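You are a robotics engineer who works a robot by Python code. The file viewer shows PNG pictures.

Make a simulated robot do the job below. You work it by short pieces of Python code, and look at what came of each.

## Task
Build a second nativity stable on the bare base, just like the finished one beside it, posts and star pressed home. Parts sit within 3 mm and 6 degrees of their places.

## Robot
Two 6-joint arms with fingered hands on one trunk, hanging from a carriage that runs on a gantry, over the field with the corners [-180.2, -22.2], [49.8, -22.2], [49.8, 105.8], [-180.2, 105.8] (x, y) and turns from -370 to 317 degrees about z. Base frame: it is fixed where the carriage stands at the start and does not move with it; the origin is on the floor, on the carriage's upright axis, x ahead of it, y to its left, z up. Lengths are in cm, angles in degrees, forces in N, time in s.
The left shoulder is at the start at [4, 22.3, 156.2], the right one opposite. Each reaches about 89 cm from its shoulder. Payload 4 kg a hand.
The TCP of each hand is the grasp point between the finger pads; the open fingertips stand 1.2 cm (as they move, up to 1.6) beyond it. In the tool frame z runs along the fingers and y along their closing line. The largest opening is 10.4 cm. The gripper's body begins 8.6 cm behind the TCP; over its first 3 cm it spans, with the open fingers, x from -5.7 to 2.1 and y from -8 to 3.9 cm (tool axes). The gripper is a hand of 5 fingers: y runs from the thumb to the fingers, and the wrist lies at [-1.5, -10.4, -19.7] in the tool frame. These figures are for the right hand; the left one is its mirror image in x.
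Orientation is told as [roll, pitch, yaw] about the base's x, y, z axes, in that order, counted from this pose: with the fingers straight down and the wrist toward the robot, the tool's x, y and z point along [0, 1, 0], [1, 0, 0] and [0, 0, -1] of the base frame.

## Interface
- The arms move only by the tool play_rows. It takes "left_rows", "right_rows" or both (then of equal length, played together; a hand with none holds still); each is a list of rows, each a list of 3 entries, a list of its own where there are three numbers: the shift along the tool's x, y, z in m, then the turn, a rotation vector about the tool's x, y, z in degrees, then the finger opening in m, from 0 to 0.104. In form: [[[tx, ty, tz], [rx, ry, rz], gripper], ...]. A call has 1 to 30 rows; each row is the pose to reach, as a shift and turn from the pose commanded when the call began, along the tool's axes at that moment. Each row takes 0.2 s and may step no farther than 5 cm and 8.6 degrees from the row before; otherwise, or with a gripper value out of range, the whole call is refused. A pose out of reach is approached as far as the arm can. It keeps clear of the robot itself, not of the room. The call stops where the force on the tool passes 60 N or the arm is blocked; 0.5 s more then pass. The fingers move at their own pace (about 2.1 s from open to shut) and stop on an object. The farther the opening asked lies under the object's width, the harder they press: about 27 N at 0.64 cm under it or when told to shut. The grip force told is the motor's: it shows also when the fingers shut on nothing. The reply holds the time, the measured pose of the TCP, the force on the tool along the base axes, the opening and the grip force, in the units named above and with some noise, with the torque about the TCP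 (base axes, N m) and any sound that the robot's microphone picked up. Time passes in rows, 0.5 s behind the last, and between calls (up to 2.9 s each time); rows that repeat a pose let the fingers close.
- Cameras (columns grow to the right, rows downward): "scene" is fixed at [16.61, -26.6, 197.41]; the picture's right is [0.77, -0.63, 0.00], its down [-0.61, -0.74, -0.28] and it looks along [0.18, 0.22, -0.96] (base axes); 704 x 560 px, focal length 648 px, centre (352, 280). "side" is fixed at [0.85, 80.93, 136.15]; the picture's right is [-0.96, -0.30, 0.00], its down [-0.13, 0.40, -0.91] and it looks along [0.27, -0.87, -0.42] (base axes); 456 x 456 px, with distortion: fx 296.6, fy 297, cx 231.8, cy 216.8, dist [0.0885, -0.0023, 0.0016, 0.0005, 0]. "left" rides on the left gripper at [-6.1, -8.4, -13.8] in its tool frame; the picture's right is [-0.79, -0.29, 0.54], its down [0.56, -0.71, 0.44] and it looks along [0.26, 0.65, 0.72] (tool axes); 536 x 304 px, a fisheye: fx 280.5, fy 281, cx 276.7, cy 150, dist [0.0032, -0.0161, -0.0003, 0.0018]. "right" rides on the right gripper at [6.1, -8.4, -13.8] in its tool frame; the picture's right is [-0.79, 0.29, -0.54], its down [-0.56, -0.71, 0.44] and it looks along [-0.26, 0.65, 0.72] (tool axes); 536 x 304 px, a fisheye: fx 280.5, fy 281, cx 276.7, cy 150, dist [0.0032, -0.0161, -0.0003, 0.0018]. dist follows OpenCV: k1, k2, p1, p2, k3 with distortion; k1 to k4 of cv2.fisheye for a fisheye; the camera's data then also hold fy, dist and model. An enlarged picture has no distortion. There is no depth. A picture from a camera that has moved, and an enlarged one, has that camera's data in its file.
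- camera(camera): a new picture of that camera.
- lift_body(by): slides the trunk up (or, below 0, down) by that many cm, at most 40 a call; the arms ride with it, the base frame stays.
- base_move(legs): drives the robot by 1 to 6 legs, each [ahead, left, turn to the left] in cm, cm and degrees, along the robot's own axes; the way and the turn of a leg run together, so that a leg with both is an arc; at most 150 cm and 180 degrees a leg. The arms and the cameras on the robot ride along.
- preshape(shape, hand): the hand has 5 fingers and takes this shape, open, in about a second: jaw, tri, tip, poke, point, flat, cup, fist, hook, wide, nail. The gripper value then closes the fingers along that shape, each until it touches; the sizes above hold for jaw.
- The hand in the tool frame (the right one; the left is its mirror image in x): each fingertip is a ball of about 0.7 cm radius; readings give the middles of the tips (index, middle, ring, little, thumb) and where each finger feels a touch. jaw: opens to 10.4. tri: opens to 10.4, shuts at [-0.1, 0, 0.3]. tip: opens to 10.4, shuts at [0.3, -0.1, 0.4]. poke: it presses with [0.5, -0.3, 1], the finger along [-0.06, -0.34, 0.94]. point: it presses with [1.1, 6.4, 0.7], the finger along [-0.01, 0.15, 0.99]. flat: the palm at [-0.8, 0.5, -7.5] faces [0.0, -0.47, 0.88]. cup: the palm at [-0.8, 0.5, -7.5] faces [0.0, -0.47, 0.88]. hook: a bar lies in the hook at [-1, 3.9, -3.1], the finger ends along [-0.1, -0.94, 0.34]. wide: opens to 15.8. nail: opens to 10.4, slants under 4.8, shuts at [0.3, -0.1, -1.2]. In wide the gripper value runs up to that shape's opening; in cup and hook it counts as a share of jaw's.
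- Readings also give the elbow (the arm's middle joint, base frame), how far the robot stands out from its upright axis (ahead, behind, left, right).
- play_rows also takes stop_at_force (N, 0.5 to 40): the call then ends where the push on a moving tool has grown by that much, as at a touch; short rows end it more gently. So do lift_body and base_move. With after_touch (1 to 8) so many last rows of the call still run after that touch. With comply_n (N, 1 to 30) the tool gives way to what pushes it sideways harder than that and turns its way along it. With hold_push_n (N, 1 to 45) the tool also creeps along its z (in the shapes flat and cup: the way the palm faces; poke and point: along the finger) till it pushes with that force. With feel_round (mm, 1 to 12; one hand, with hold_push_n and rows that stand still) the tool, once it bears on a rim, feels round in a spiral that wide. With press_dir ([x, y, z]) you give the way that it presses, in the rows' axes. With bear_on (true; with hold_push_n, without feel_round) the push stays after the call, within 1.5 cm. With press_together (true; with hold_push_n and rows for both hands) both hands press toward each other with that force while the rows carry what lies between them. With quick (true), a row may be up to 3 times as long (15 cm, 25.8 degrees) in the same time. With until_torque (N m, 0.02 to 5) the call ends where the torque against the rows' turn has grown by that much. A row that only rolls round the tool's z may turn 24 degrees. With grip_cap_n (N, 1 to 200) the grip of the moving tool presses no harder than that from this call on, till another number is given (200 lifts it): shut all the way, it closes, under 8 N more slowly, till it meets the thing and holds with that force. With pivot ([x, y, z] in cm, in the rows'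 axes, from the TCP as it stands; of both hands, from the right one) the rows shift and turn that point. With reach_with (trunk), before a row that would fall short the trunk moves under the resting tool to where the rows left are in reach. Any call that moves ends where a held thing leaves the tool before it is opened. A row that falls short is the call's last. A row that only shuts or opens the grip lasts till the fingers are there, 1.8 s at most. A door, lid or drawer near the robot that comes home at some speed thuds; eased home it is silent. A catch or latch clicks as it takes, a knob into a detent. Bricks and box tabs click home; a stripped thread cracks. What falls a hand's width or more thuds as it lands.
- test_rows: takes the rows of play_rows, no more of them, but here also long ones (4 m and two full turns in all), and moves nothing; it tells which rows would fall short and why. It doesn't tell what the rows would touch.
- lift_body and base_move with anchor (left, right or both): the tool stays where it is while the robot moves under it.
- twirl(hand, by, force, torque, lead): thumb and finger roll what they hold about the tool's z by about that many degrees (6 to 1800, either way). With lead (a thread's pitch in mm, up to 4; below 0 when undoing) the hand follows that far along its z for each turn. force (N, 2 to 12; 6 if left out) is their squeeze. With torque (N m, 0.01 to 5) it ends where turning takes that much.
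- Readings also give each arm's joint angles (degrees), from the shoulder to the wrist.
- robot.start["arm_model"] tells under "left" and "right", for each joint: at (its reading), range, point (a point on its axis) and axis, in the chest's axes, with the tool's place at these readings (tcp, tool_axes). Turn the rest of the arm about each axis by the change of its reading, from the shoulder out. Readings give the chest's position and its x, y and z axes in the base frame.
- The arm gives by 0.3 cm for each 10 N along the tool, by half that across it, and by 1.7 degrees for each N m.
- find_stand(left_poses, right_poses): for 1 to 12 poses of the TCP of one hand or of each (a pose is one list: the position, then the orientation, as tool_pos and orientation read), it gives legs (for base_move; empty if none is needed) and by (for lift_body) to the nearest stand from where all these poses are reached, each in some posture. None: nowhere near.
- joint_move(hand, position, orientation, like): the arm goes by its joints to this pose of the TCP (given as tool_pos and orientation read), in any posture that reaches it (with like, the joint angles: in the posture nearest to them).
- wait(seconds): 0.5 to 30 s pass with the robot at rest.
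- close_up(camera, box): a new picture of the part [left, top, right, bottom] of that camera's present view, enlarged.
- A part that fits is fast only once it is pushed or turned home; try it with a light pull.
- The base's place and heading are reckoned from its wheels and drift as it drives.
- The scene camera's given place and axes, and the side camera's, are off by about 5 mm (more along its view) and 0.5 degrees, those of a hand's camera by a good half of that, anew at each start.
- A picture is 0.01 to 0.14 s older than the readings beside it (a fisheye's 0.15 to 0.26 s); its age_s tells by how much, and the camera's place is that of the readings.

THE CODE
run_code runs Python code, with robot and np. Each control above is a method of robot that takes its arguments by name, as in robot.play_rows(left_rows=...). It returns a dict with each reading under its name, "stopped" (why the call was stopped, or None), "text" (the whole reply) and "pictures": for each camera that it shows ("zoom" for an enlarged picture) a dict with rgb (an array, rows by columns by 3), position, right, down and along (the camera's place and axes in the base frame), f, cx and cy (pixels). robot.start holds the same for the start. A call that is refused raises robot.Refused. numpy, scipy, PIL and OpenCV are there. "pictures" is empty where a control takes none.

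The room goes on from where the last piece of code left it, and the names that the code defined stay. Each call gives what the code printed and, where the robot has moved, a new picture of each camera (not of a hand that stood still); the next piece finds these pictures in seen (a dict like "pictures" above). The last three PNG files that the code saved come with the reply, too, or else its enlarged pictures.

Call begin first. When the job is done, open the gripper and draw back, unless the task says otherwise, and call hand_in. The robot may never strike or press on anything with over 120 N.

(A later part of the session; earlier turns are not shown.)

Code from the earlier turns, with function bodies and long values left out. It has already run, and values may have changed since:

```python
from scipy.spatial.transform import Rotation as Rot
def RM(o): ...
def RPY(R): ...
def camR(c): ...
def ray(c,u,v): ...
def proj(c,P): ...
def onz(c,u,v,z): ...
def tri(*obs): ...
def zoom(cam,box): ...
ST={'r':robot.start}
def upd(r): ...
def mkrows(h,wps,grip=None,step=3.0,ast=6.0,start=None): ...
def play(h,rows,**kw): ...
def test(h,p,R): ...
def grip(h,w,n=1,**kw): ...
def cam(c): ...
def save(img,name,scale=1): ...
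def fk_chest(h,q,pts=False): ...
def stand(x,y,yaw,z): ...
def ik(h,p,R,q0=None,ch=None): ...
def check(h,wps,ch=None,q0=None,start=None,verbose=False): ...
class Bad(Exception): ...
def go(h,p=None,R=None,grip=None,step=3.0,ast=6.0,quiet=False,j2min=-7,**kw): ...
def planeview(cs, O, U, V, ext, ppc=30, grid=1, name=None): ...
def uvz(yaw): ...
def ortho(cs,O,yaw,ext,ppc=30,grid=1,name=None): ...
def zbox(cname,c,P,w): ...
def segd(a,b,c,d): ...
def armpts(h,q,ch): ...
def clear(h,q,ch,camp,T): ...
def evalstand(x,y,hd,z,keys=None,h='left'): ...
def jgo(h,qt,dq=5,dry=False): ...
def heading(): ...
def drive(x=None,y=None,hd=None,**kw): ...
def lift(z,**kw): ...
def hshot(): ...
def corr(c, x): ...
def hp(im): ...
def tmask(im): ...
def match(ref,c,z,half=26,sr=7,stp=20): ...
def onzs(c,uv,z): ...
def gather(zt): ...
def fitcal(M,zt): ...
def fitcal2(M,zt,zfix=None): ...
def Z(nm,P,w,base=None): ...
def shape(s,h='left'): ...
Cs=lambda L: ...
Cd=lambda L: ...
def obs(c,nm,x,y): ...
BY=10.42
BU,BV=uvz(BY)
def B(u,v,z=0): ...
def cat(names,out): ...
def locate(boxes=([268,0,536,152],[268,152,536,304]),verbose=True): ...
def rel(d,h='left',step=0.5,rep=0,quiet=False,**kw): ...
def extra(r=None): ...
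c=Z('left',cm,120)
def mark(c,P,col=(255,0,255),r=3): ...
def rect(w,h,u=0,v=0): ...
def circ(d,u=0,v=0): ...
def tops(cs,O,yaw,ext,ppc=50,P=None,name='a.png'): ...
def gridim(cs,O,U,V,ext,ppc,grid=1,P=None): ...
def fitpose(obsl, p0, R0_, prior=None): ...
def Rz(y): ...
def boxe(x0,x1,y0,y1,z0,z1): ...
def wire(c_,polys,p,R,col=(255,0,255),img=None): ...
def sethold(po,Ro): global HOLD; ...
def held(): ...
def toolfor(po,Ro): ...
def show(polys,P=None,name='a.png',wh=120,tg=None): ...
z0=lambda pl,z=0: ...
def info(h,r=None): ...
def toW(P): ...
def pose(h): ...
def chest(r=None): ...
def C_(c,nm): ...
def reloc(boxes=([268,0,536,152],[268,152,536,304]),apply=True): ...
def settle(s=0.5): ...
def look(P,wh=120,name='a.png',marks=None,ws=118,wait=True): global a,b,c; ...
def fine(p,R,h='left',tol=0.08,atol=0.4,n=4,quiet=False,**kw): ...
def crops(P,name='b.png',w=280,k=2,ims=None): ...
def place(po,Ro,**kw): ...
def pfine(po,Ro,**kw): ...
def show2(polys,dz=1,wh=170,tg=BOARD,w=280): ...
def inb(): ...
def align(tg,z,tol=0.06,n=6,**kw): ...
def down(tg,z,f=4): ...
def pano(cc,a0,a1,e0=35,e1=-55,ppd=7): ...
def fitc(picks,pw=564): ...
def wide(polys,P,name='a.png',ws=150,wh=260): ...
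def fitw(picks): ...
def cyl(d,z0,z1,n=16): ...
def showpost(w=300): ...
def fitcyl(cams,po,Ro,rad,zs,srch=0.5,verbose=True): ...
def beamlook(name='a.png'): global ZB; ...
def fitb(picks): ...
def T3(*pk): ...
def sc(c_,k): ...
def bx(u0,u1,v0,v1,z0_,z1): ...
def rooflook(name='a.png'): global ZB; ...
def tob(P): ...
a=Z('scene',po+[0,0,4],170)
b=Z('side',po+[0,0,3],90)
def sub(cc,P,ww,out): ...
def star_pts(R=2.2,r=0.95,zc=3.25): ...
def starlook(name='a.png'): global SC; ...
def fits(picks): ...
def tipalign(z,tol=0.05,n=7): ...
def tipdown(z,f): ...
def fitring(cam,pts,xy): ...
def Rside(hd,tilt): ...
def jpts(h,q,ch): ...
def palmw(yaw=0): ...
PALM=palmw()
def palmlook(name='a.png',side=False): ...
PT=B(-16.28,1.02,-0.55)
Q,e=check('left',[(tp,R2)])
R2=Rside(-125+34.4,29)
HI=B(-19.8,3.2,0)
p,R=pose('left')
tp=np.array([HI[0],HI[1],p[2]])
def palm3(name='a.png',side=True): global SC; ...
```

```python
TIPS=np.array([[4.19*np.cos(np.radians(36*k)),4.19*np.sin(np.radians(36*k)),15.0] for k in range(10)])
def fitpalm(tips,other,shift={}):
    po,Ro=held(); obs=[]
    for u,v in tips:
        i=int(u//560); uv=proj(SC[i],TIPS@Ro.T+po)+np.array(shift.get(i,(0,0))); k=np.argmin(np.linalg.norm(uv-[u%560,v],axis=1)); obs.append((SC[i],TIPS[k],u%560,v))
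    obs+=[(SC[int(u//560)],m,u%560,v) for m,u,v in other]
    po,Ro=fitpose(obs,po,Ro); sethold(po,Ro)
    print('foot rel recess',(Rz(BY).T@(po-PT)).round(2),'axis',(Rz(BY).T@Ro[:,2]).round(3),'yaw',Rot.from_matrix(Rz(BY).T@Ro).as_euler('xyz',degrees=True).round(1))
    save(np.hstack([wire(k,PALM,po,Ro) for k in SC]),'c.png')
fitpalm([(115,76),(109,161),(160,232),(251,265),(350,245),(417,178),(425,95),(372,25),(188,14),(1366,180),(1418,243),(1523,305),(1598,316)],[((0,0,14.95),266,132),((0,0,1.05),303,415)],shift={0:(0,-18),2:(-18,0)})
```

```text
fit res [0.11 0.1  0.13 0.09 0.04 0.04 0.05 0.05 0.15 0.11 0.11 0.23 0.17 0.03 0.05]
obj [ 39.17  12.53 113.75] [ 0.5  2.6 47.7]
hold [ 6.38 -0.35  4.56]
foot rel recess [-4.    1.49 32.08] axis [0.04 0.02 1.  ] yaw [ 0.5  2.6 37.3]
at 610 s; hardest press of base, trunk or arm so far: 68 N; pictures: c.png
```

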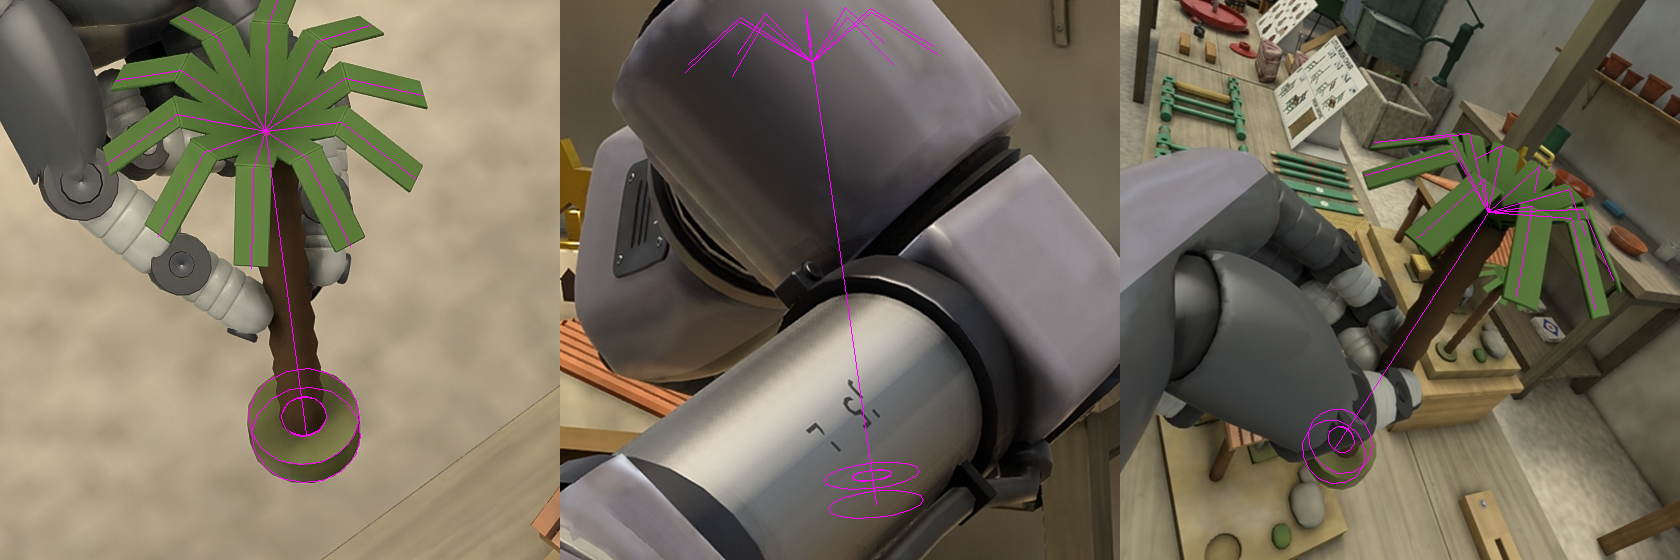

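```python
RPm=Rz(BY+36)
po,Ro=held(); place(np.array([*B(-19.7,2.6)[:2],po[2]]),RPm,step=1.0,ast=3)
r=lift(143,stop_at_force=6)
palm3('c.png'); print(ST['r']['left_joint angles'])
```

```text
t 610.6 pos [ 39.61  13.24 121.61] ori [-59.3  -2.2  -2.2] F [-0.1, -0.3, -1.3] T [0.0, 0.02, -0.01] w 0.89 g 7.3 
lift [3.0, 58.14, 143.21] [39.7, 13.23, 107.36] None
foot rel recess [-3.57  1.47 17.87] [ 0.2  0.1 36.1]
[-17.2, 0.2, 0.0, 115.7, -49.9, -49.6, 124.0]
at 621 s; hardest press of base, trunk or arm so far: 68 N; pictures: scene, right, left, side, c.png, b.png
```

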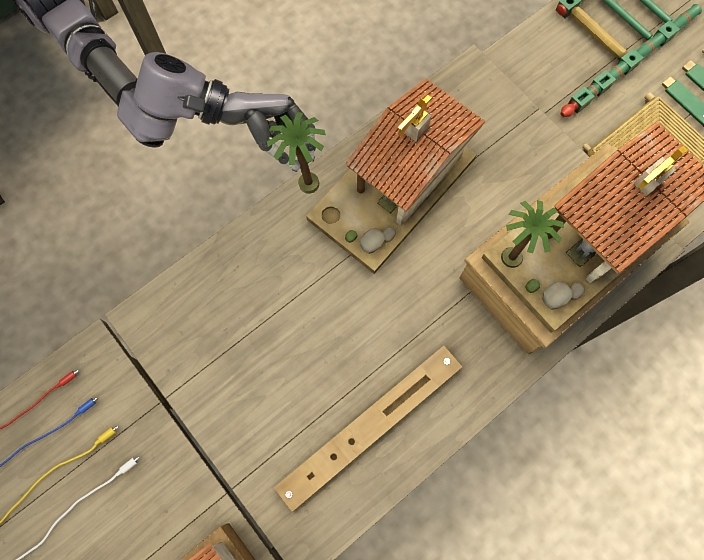

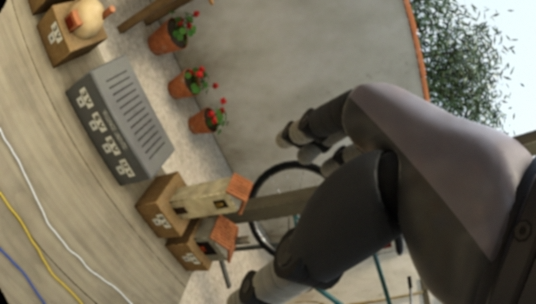

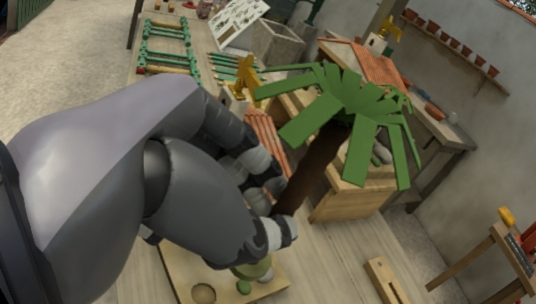

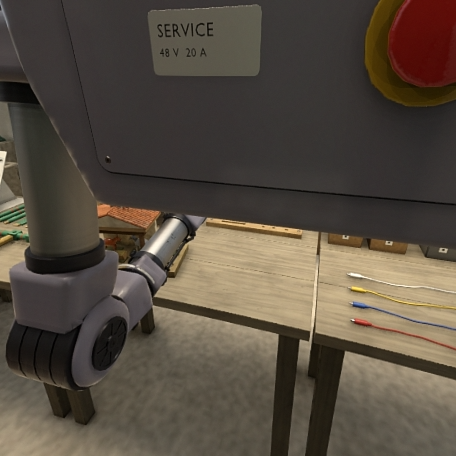

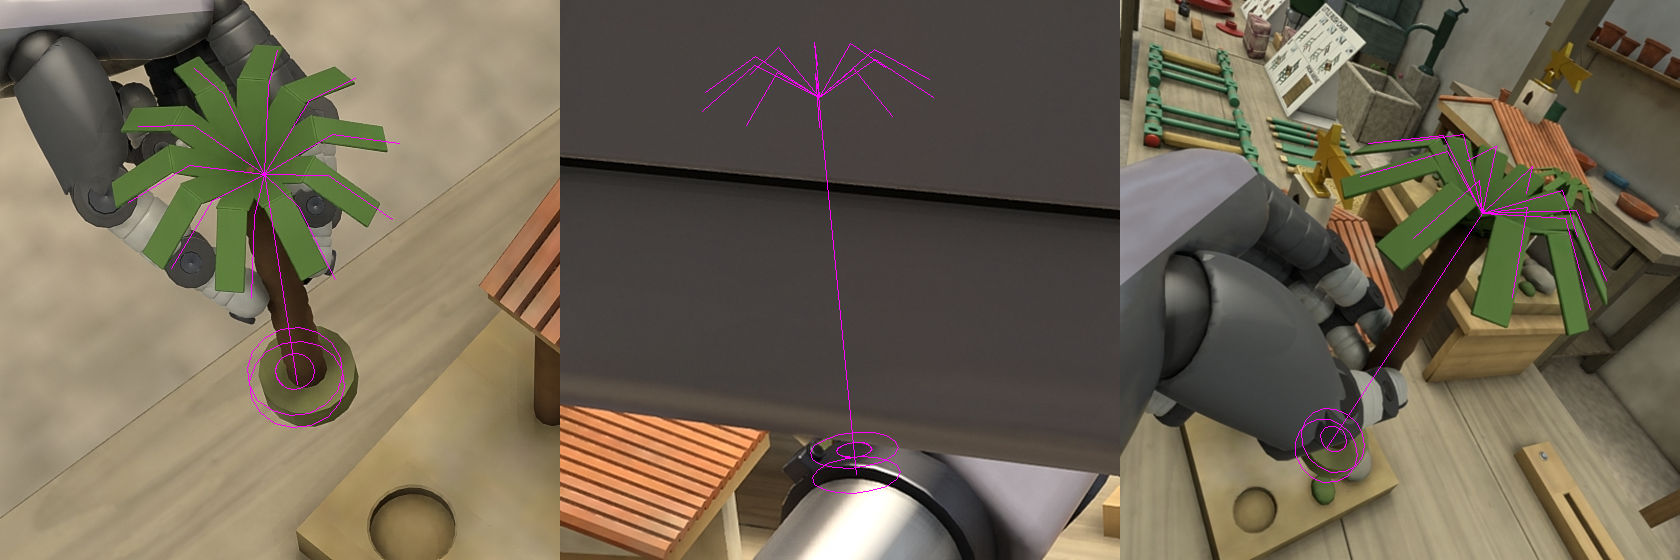

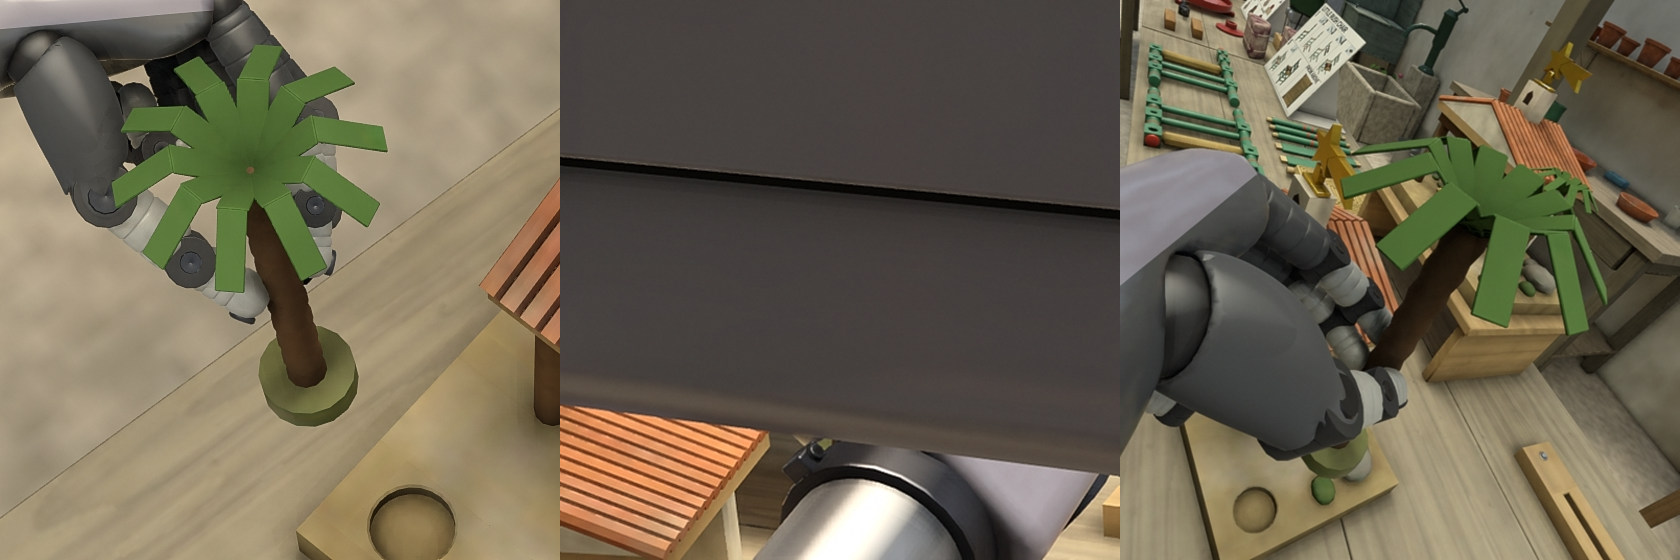

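```python
fitpalm([(124,118),(113,192),(156,261),(230,292),(313,276),(374,215),(385,138),(347,75),(267,45),(187,64),(1343,188),(1388,256),(1490,324),(1577,333)],[((0,0,14.95),250,170),((0,0,1.05),306,367)],shift={0:(-14,0),2:(-25,12)})
r=lift(129.5)
info('left'); extra()
palm3('a.png')
```

```text
fit res [0.13 0.16 0.11 0.04 0.04 0.04 0.06 0.12 0.05 0.07 0.09 0.08 0.22 0.18 0.04 0.02]
obj [40.08 12.47 99.4 ] [-3.4 -0.2 44.3]
hold [6.48 0.14 4.72]
foot rel recess [-3.11  1.27 17.73] axis [-0.04  0.05  1.  ] yaw [-3.4 -0.2 33.9]
lift [2.92, 58.05, 129.54] [39.75, 13.16, 93.7] None
t 622.8 pos [39.75 13.16 93.7 ] ori [-59.2  -2.   -2. ] F [0.0, -0.3, 0.6] T [-0.01, 0.04, -0.01] w 0.87 g 7.3 
   | left_fingertips: [[-0.55, 1.04, 0.41], [0.97, 0.76, 0.38], [2.67, -0.37, -6.63], [4.34, -0.64, -6.98], [-0.01, -1.28, 0.15]] | left_touch: [[-0.61, 0.55, 0.34], [0.78, 0.41, 0.74], -, -, [-0.07, -0.79, 0.34]]
foot rel recess [-3.07  1.19  4.06] [-3.4 -0.2 33.9]
at 623 s; hardest press of base, trunk or arm so far: 68 N; pictures: scene, right, left, side, c.png, a.png, b.png
```

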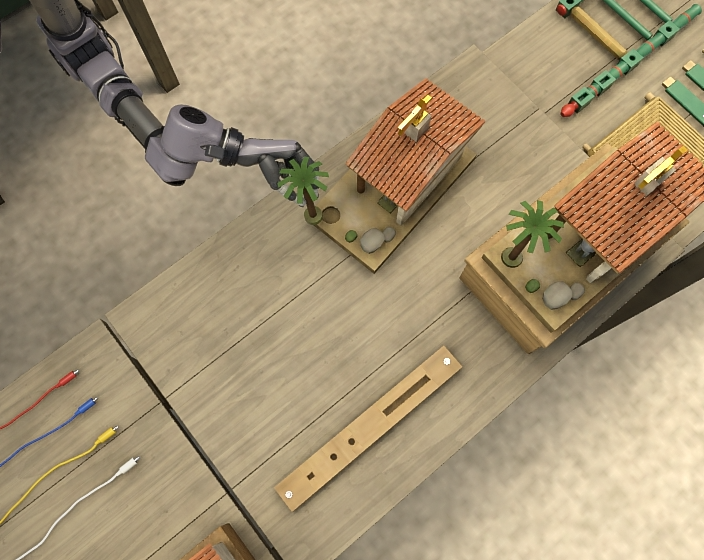

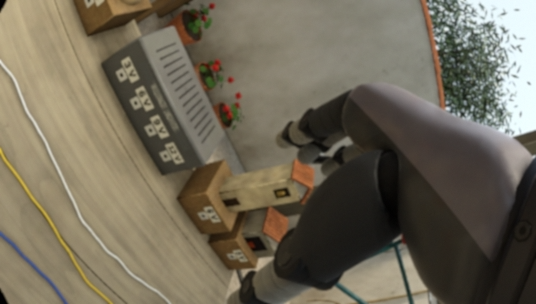

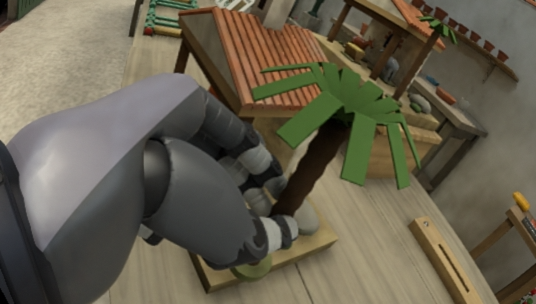

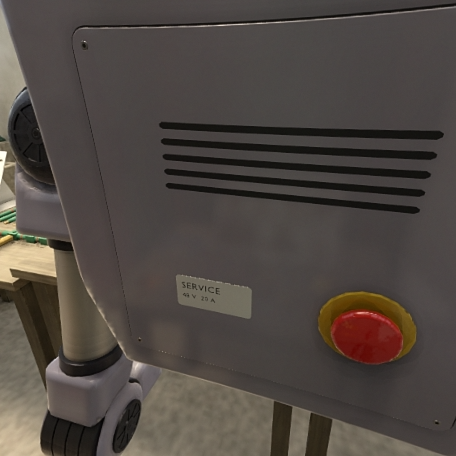

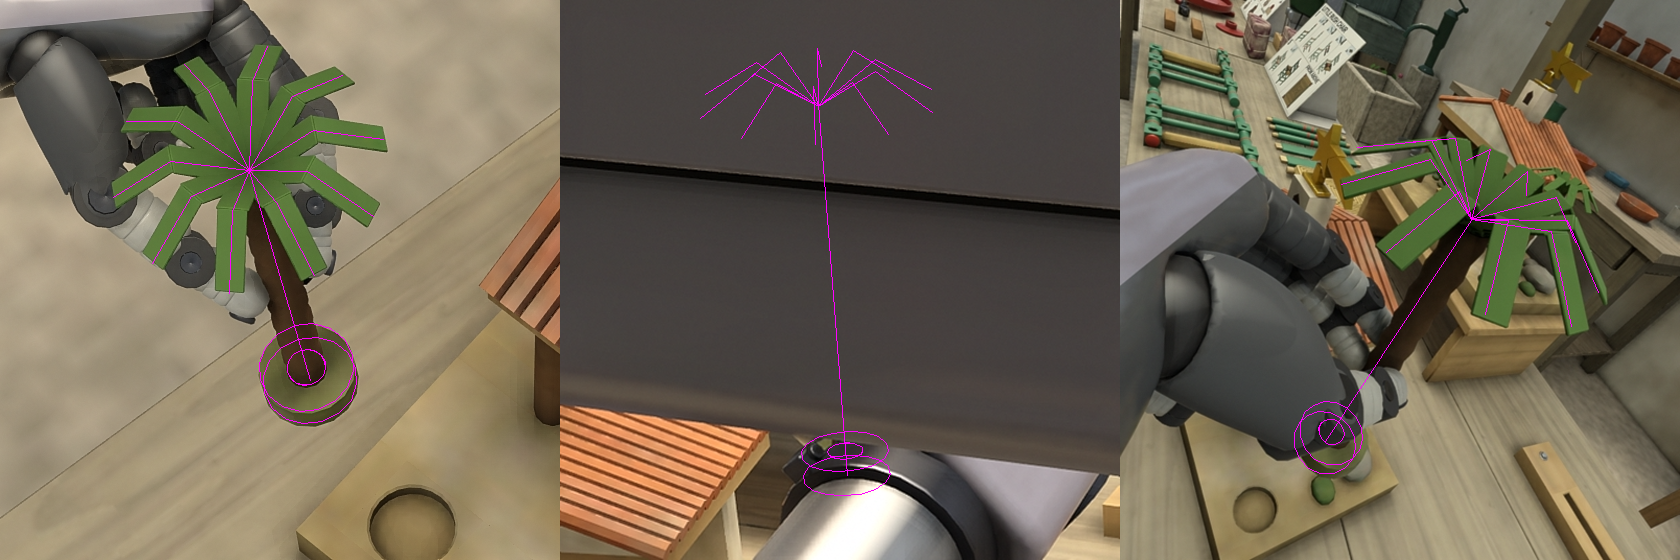

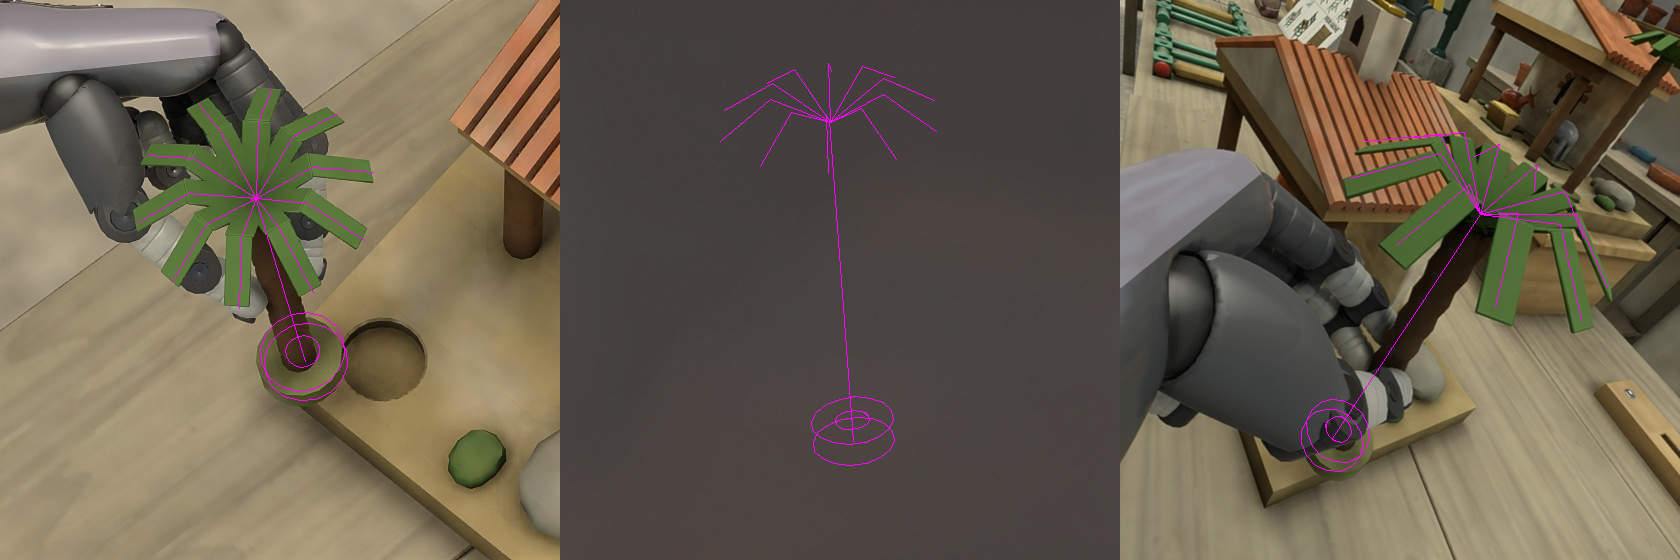

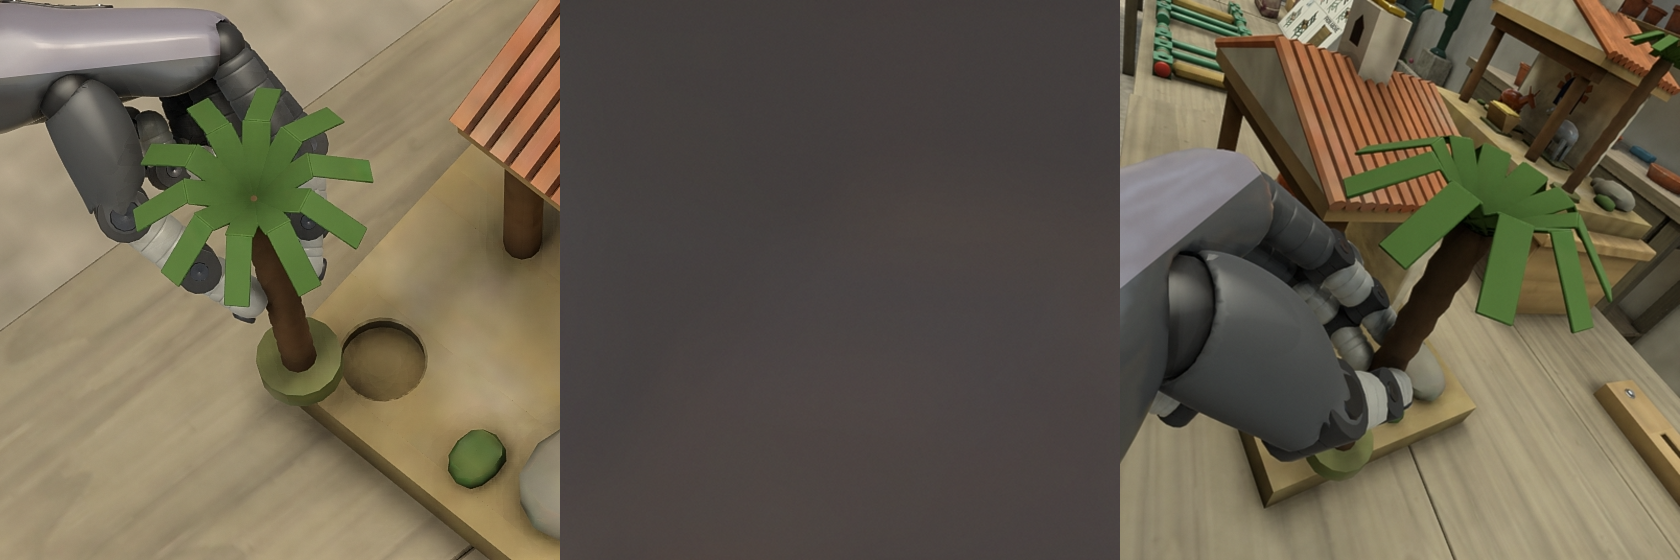

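```python
fitpalm([(144,155),(135,217),(173,278),(237,305),(311,290),(362,239),(372,171),(337,115),(267,89),(198,104),(1345,187),(1390,256),(1495,321),(1582,330)],[((0,0,14.95),254,198),((0,0,1.05),298,355)])
r=place(PT+BU*(-1.2)+BV*0.6+[0,0,1.8],RPm,step=0.8,ast=3,stop_at_force=3); print(r['stopped'])
r=place(PT+[0,0,1.1],RPm,step=0.8,ast=3,stop_at_force=3); print(r['stopped'])
extra(); print(ST['r']['left_joint angles'])
def palm2():
    global SC
    po,Ro=held(); P=po+Ro@np.array([0,0,7.]); settle(); a=Z('scene',P,118); c=Z('left',P,300)
    SC=[sub(a,P,560,560),sub(a,po,200,560),sub(c,P,536,560)]
    REC=[[tuple(B(-16.28+1.81*np.cos(t),1.02+1.81*np.sin(t))) for t in np.linspace(0,2*np.pi,33)]]
    save(np.hstack([wire(k,REC,np.zeros(3),np.eye(3),(0,255,255),wire(k,PALM,po,Ro)) for k in SC]),'a.png'); save(np.hstack([k['rgb'] for k in SC]),'b.png')
    print('foot rel recess',(Rz(BY).T@(po-PT)).round(2),Rot.from_matrix(Rz(BY).T@Ro).as_euler('xyz',degrees=True).round(1))
palm2()
```

```text
fit res [0.07 0.19 0.12 0.07 0.03 0.02 0.07 0.1  0.04 0.08 0.06 0.09 0.21 0.19 0.03 0.02]
obj [39.93 12.44 85.56] [-3.2  0.6 44.7]
hold [ 6.6  -0.11  4.79]
foot rel recess [-3.27  1.26  3.89] axis [-0.02  0.05  1.  ] yaw [-3.2  0.6 34.3]
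t 625.1 pos [41.96 12.46 91.57] ori [-56.7  -0.1  -0.3] F [0.4, 0.4, -0.4] T [-0.02, -0.02, -0.01] w 0.87 g 7.1 
None
t 626.2 pos [43.68 12.43 91.  ] ori [-56.7  -0.1  -0.3] F [0.2, 0.2, -0.8] T [0.0, 0.0, 0.0] w 0.88 g 6.9 
None
   | left_fingertips: [[-0.55, 1.04, 0.41], [0.97, 0.76, 0.38], [2.67, -0.37, -6.63], [4.34, -0.64, -6.98], [0.06, -1.43, 0.22]] | left_touch: [[-0.57, 0.64, 0.22], [0.87, 0.37, 0.74], -, -, [-0.14, -0.82, 0.4]]
[-15.2, 8.3, 0.0, 110.6, -43.7, -53.0, 128.7]
foot rel recess [0.25 0.22 1.19] [-0.1  0.1 36. ]
at 627 s; hardest press of base, trunk or arm so far: 68 N; pictures: scene, left, side, c.png, a.png, b.png
```

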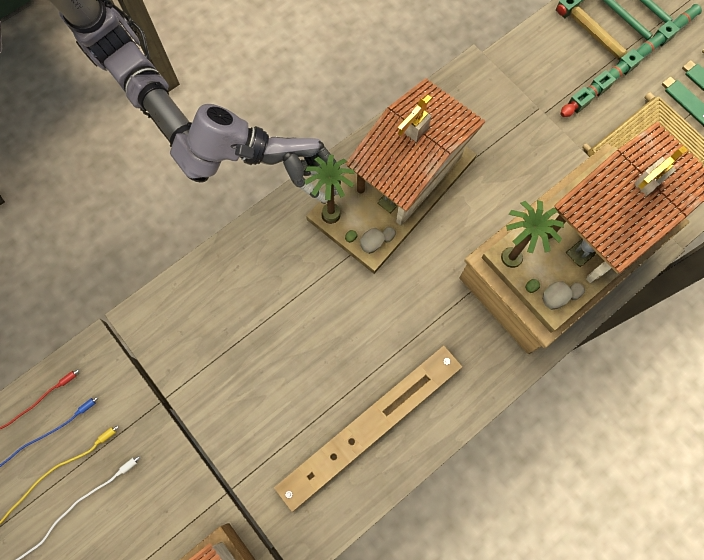

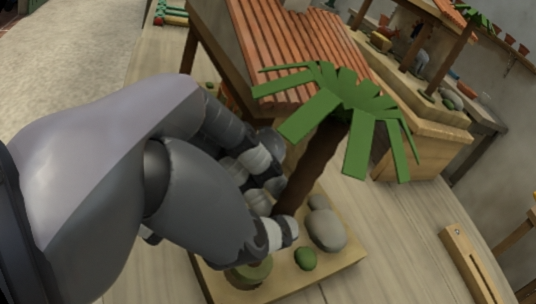

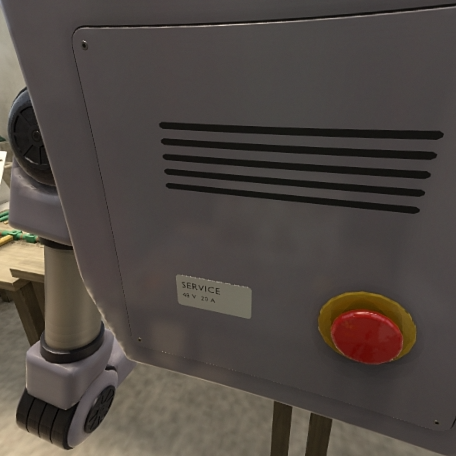

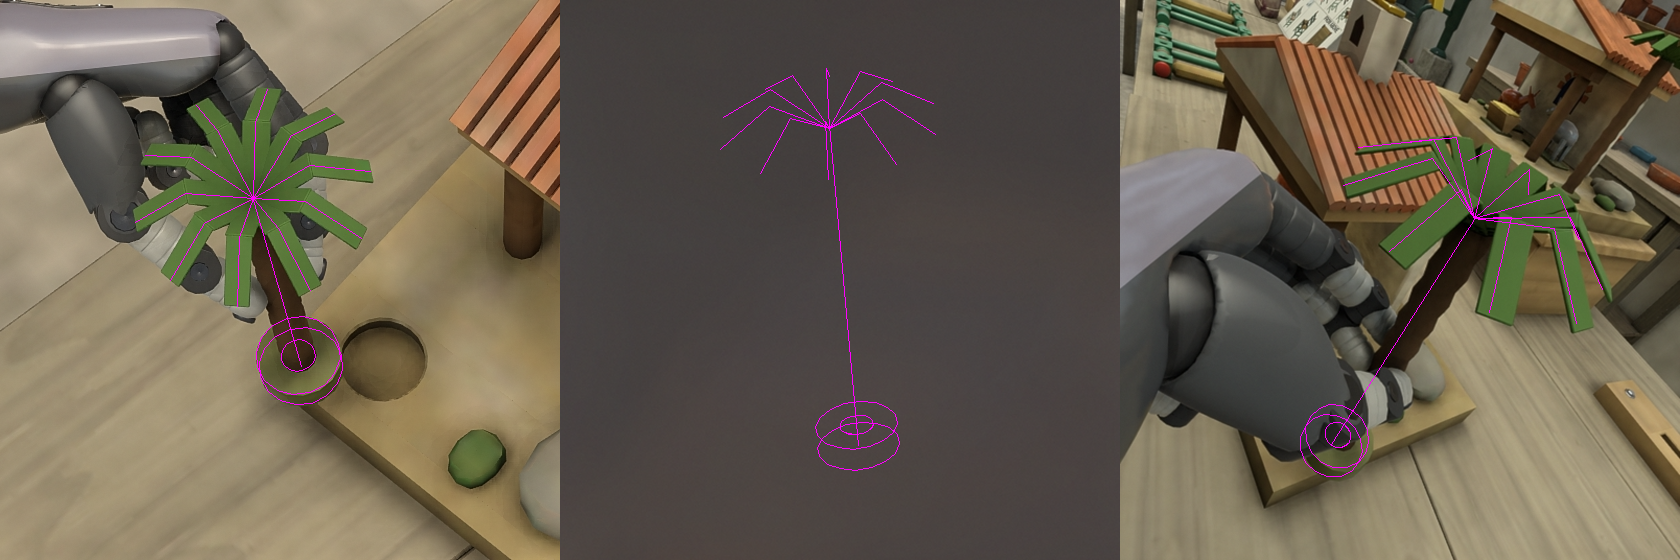

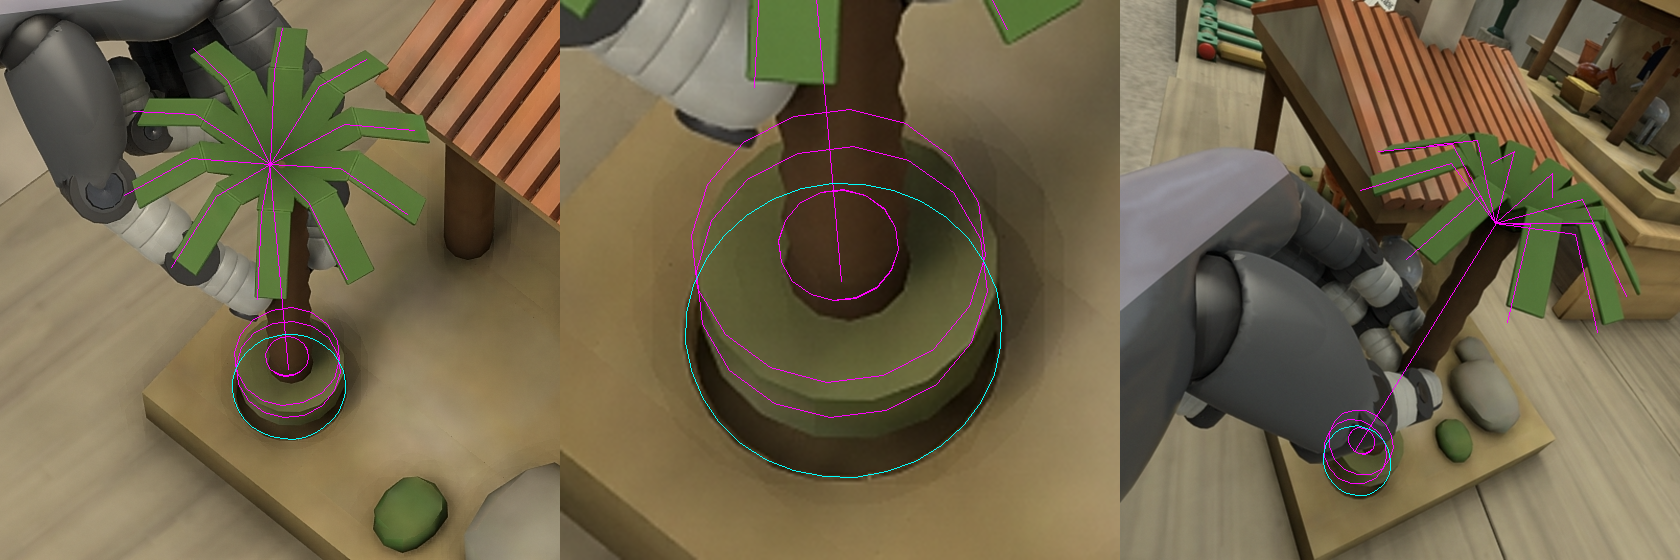

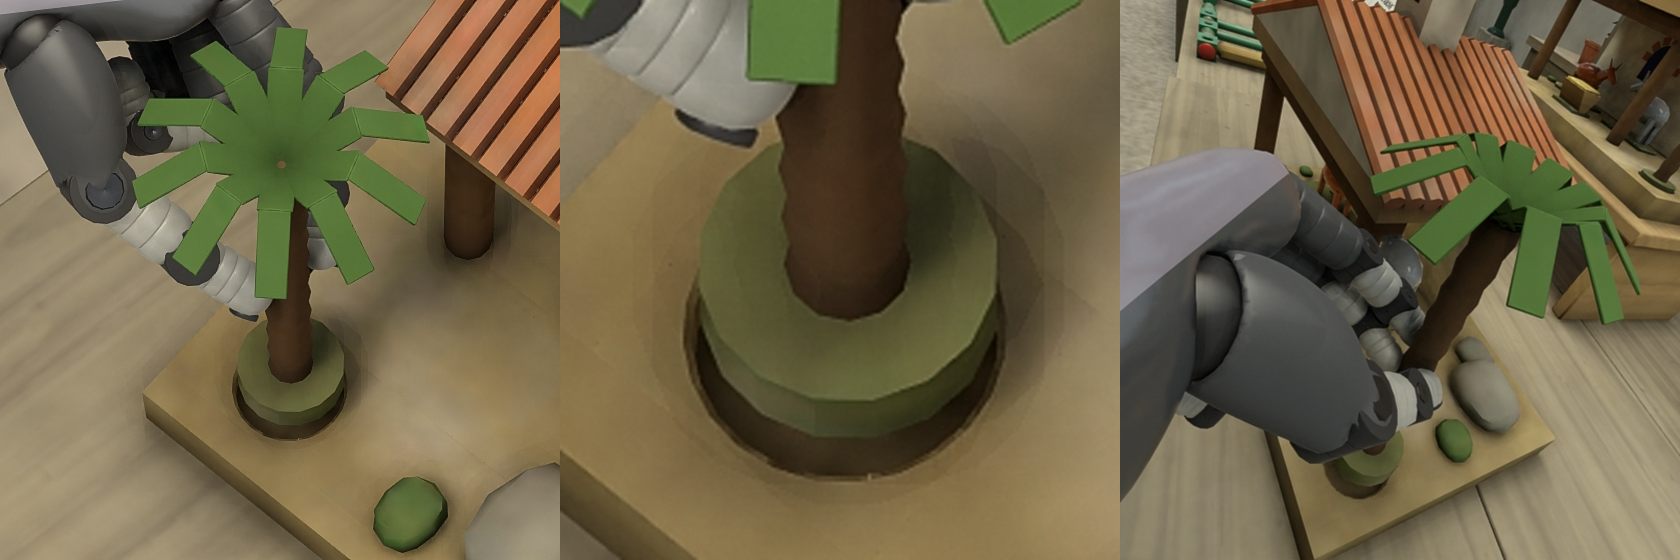

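```python
fitpalm([(143,111),(137,191),(186,268),(271,297),(361,277),(421,211),(426,128),(377,60),(294,29),(203,50),(1373,186),(1421,254),(1522,313),(1613,320)],[((0,0,14.95),282,164),((0,0,1.05),848,263),((0,0,1.05),848,263),((0,0,1.05),848,263)],shift={0:(10,0),2:(10,-3)})
align(PT,0.35,tol=0.08,n=4)
po,Ro=held(); e=PT+[0,0,0.25]-po
r=rel(e,step=5,stop_at_force=2); print(r['stopped']); extra()
palm2()
```

```text
fit res [0.06 0.15 0.03 0.05 0.02 0.04 0.03 0.03 0.07 0.01 0.07 0.11 0.11 0.1  0.02 0.01 0.01 0.01]
obj [43.46 11.74 83.04] [ 0.7  1.1 47.4]
hold [ 6.28 -0.21  4.97]
foot rel recess [ 0.08 -0.07  1.37] axis [0.02 0.   1.  ] yaw [ 0.7  1.1 37. ]
aligned 3 [-16.22   0.91   0.31]
t 630.5 pos [43.6  12.37 89.72] ori [-56.5  -0.2  -0.2] F [-0.4, 0.3, -1.1] T [0.01, 0.01, 0.04] w 0.88 g 7.1 
None
   | left_fingertips: [[-0.55, 1.04, 0.41], [0.97, 0.76, 0.38], [2.67, -0.37, -6.63], [4.34, -0.64, -6.98], [-0.02, -1.25, 0.22]] | left_touch: [[-0.59, 0.54, 0.46], [0.78, 0.33, 0.66], -, -, [-0.09, -0.7, 0.38]]
foot rel recess [ 0.03 -0.1   0.07] [ 0.7  0.9 37. ]
at 631 s; hardest press of base, trunk or arm so far: 68 N; pictures: scene, left, side, c.png, a.png, b.png
```

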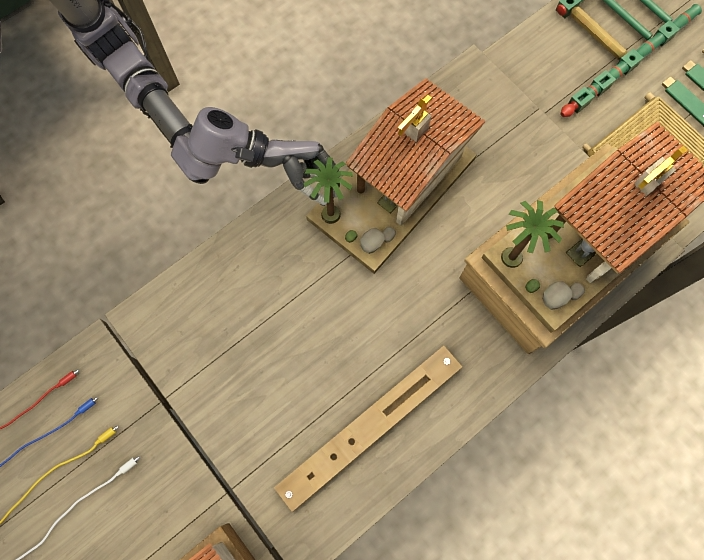

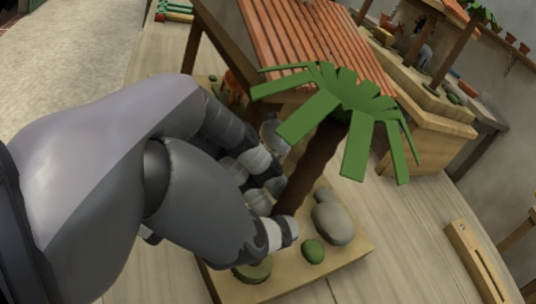

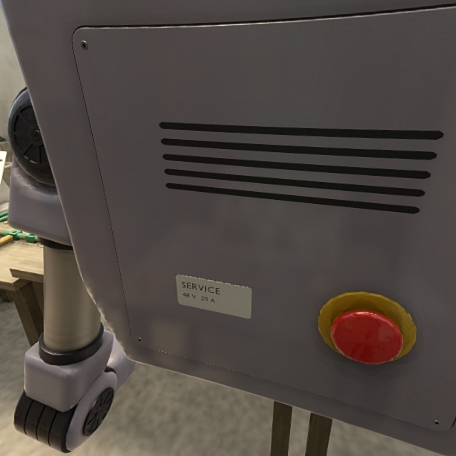

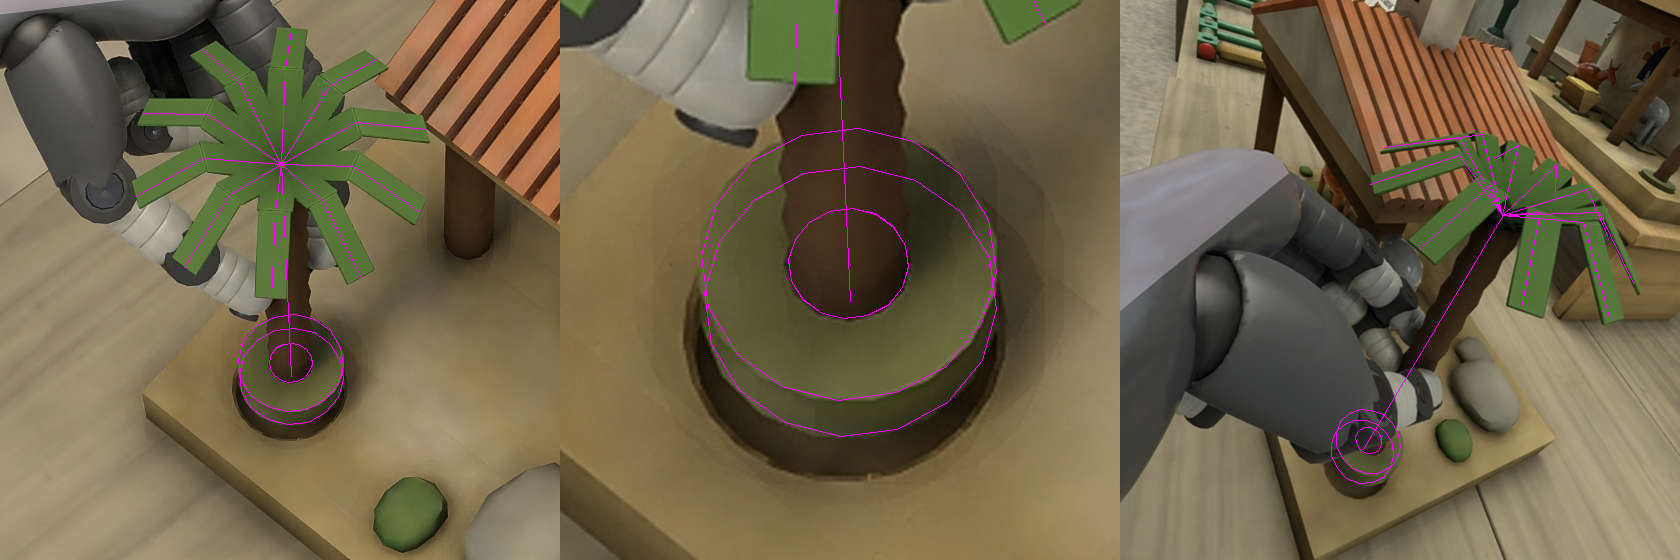

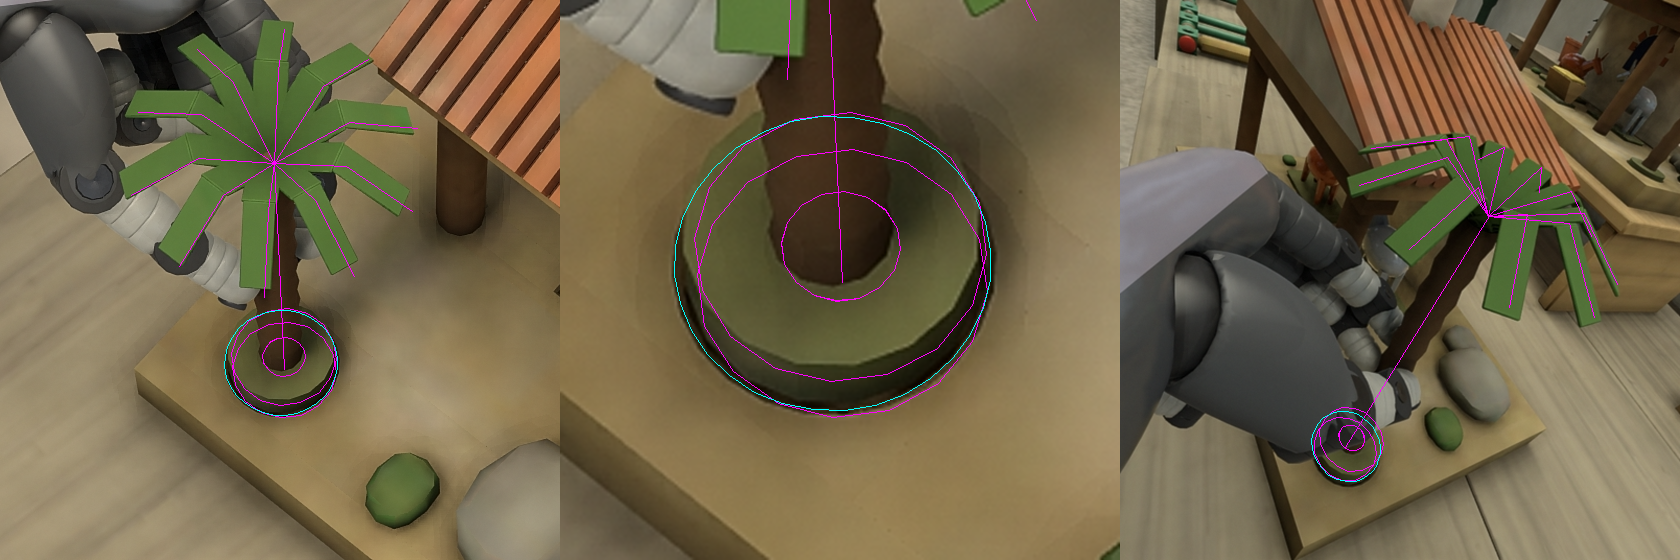

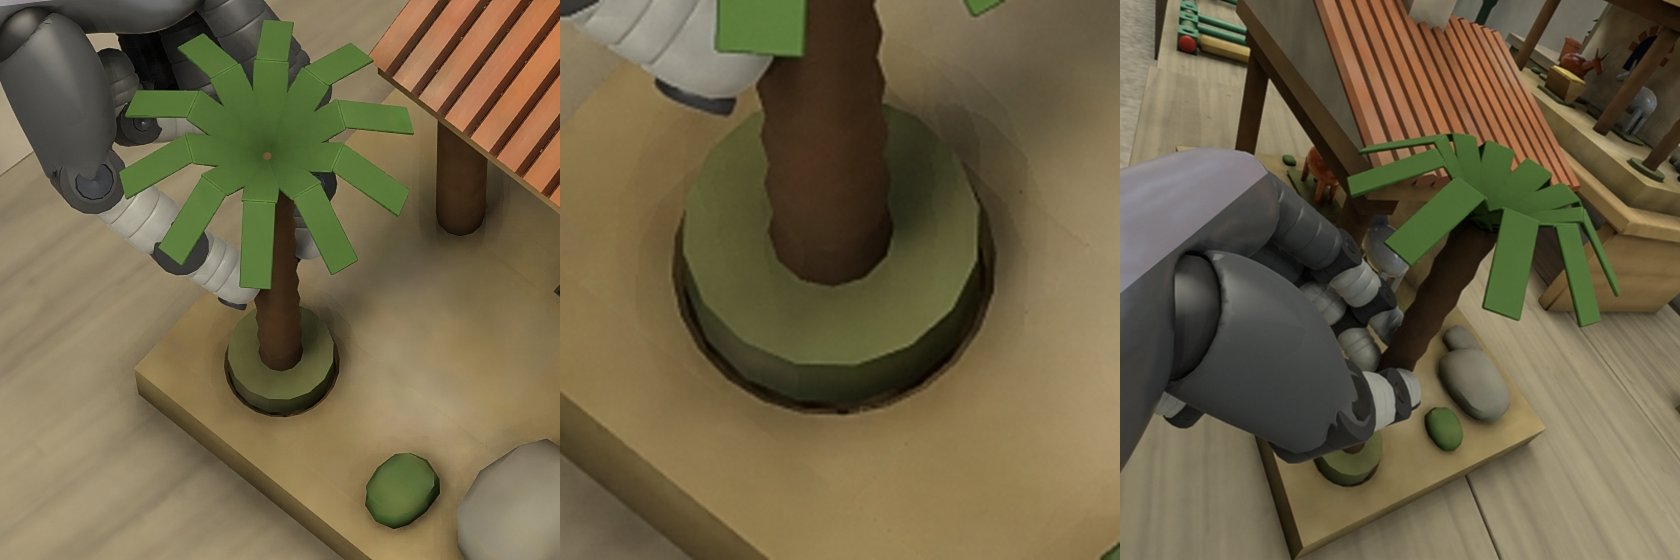

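```python
r=rel(-0.06*BV+np.array([0,0,-0.5]),step=0.25,stop_at_force=2); print(r['stopped'])
r=robot.wait(seconds=0.5); upd(r); extra()
palm2()
```

```text
t 631.9 pos [43.69 12.58 89.31] ori [-56.7  -0.2  -0.3] F [0.1, -0.3, 0.6] T [0.0, -0.01, -0.03] w 0.88 g 6.7 
None
   | left_mean force: [-0.2, 0.03, -0.02] | left_fingertips: [[-0.55, 1.04, 0.41], [1.11, 0.77, 0.28], [2.67, -0.37, -6.63], [4.34, -0.64, -6.98], [0.03, -1.42, 0.25]] | left_touch: [[-0.58, 0.41, 0.28], [0.71, 0.36, 0.82], -, -, [-0.03, -0.75, 0.33]]
foot rel recess [ 0.15  0.08 -0.35] [ 0.6  0.9 37. ]
at 633 s; hardest press of base, trunk or arm so far: 68 N; pictures: scene, left, side, a.png, b.png
```

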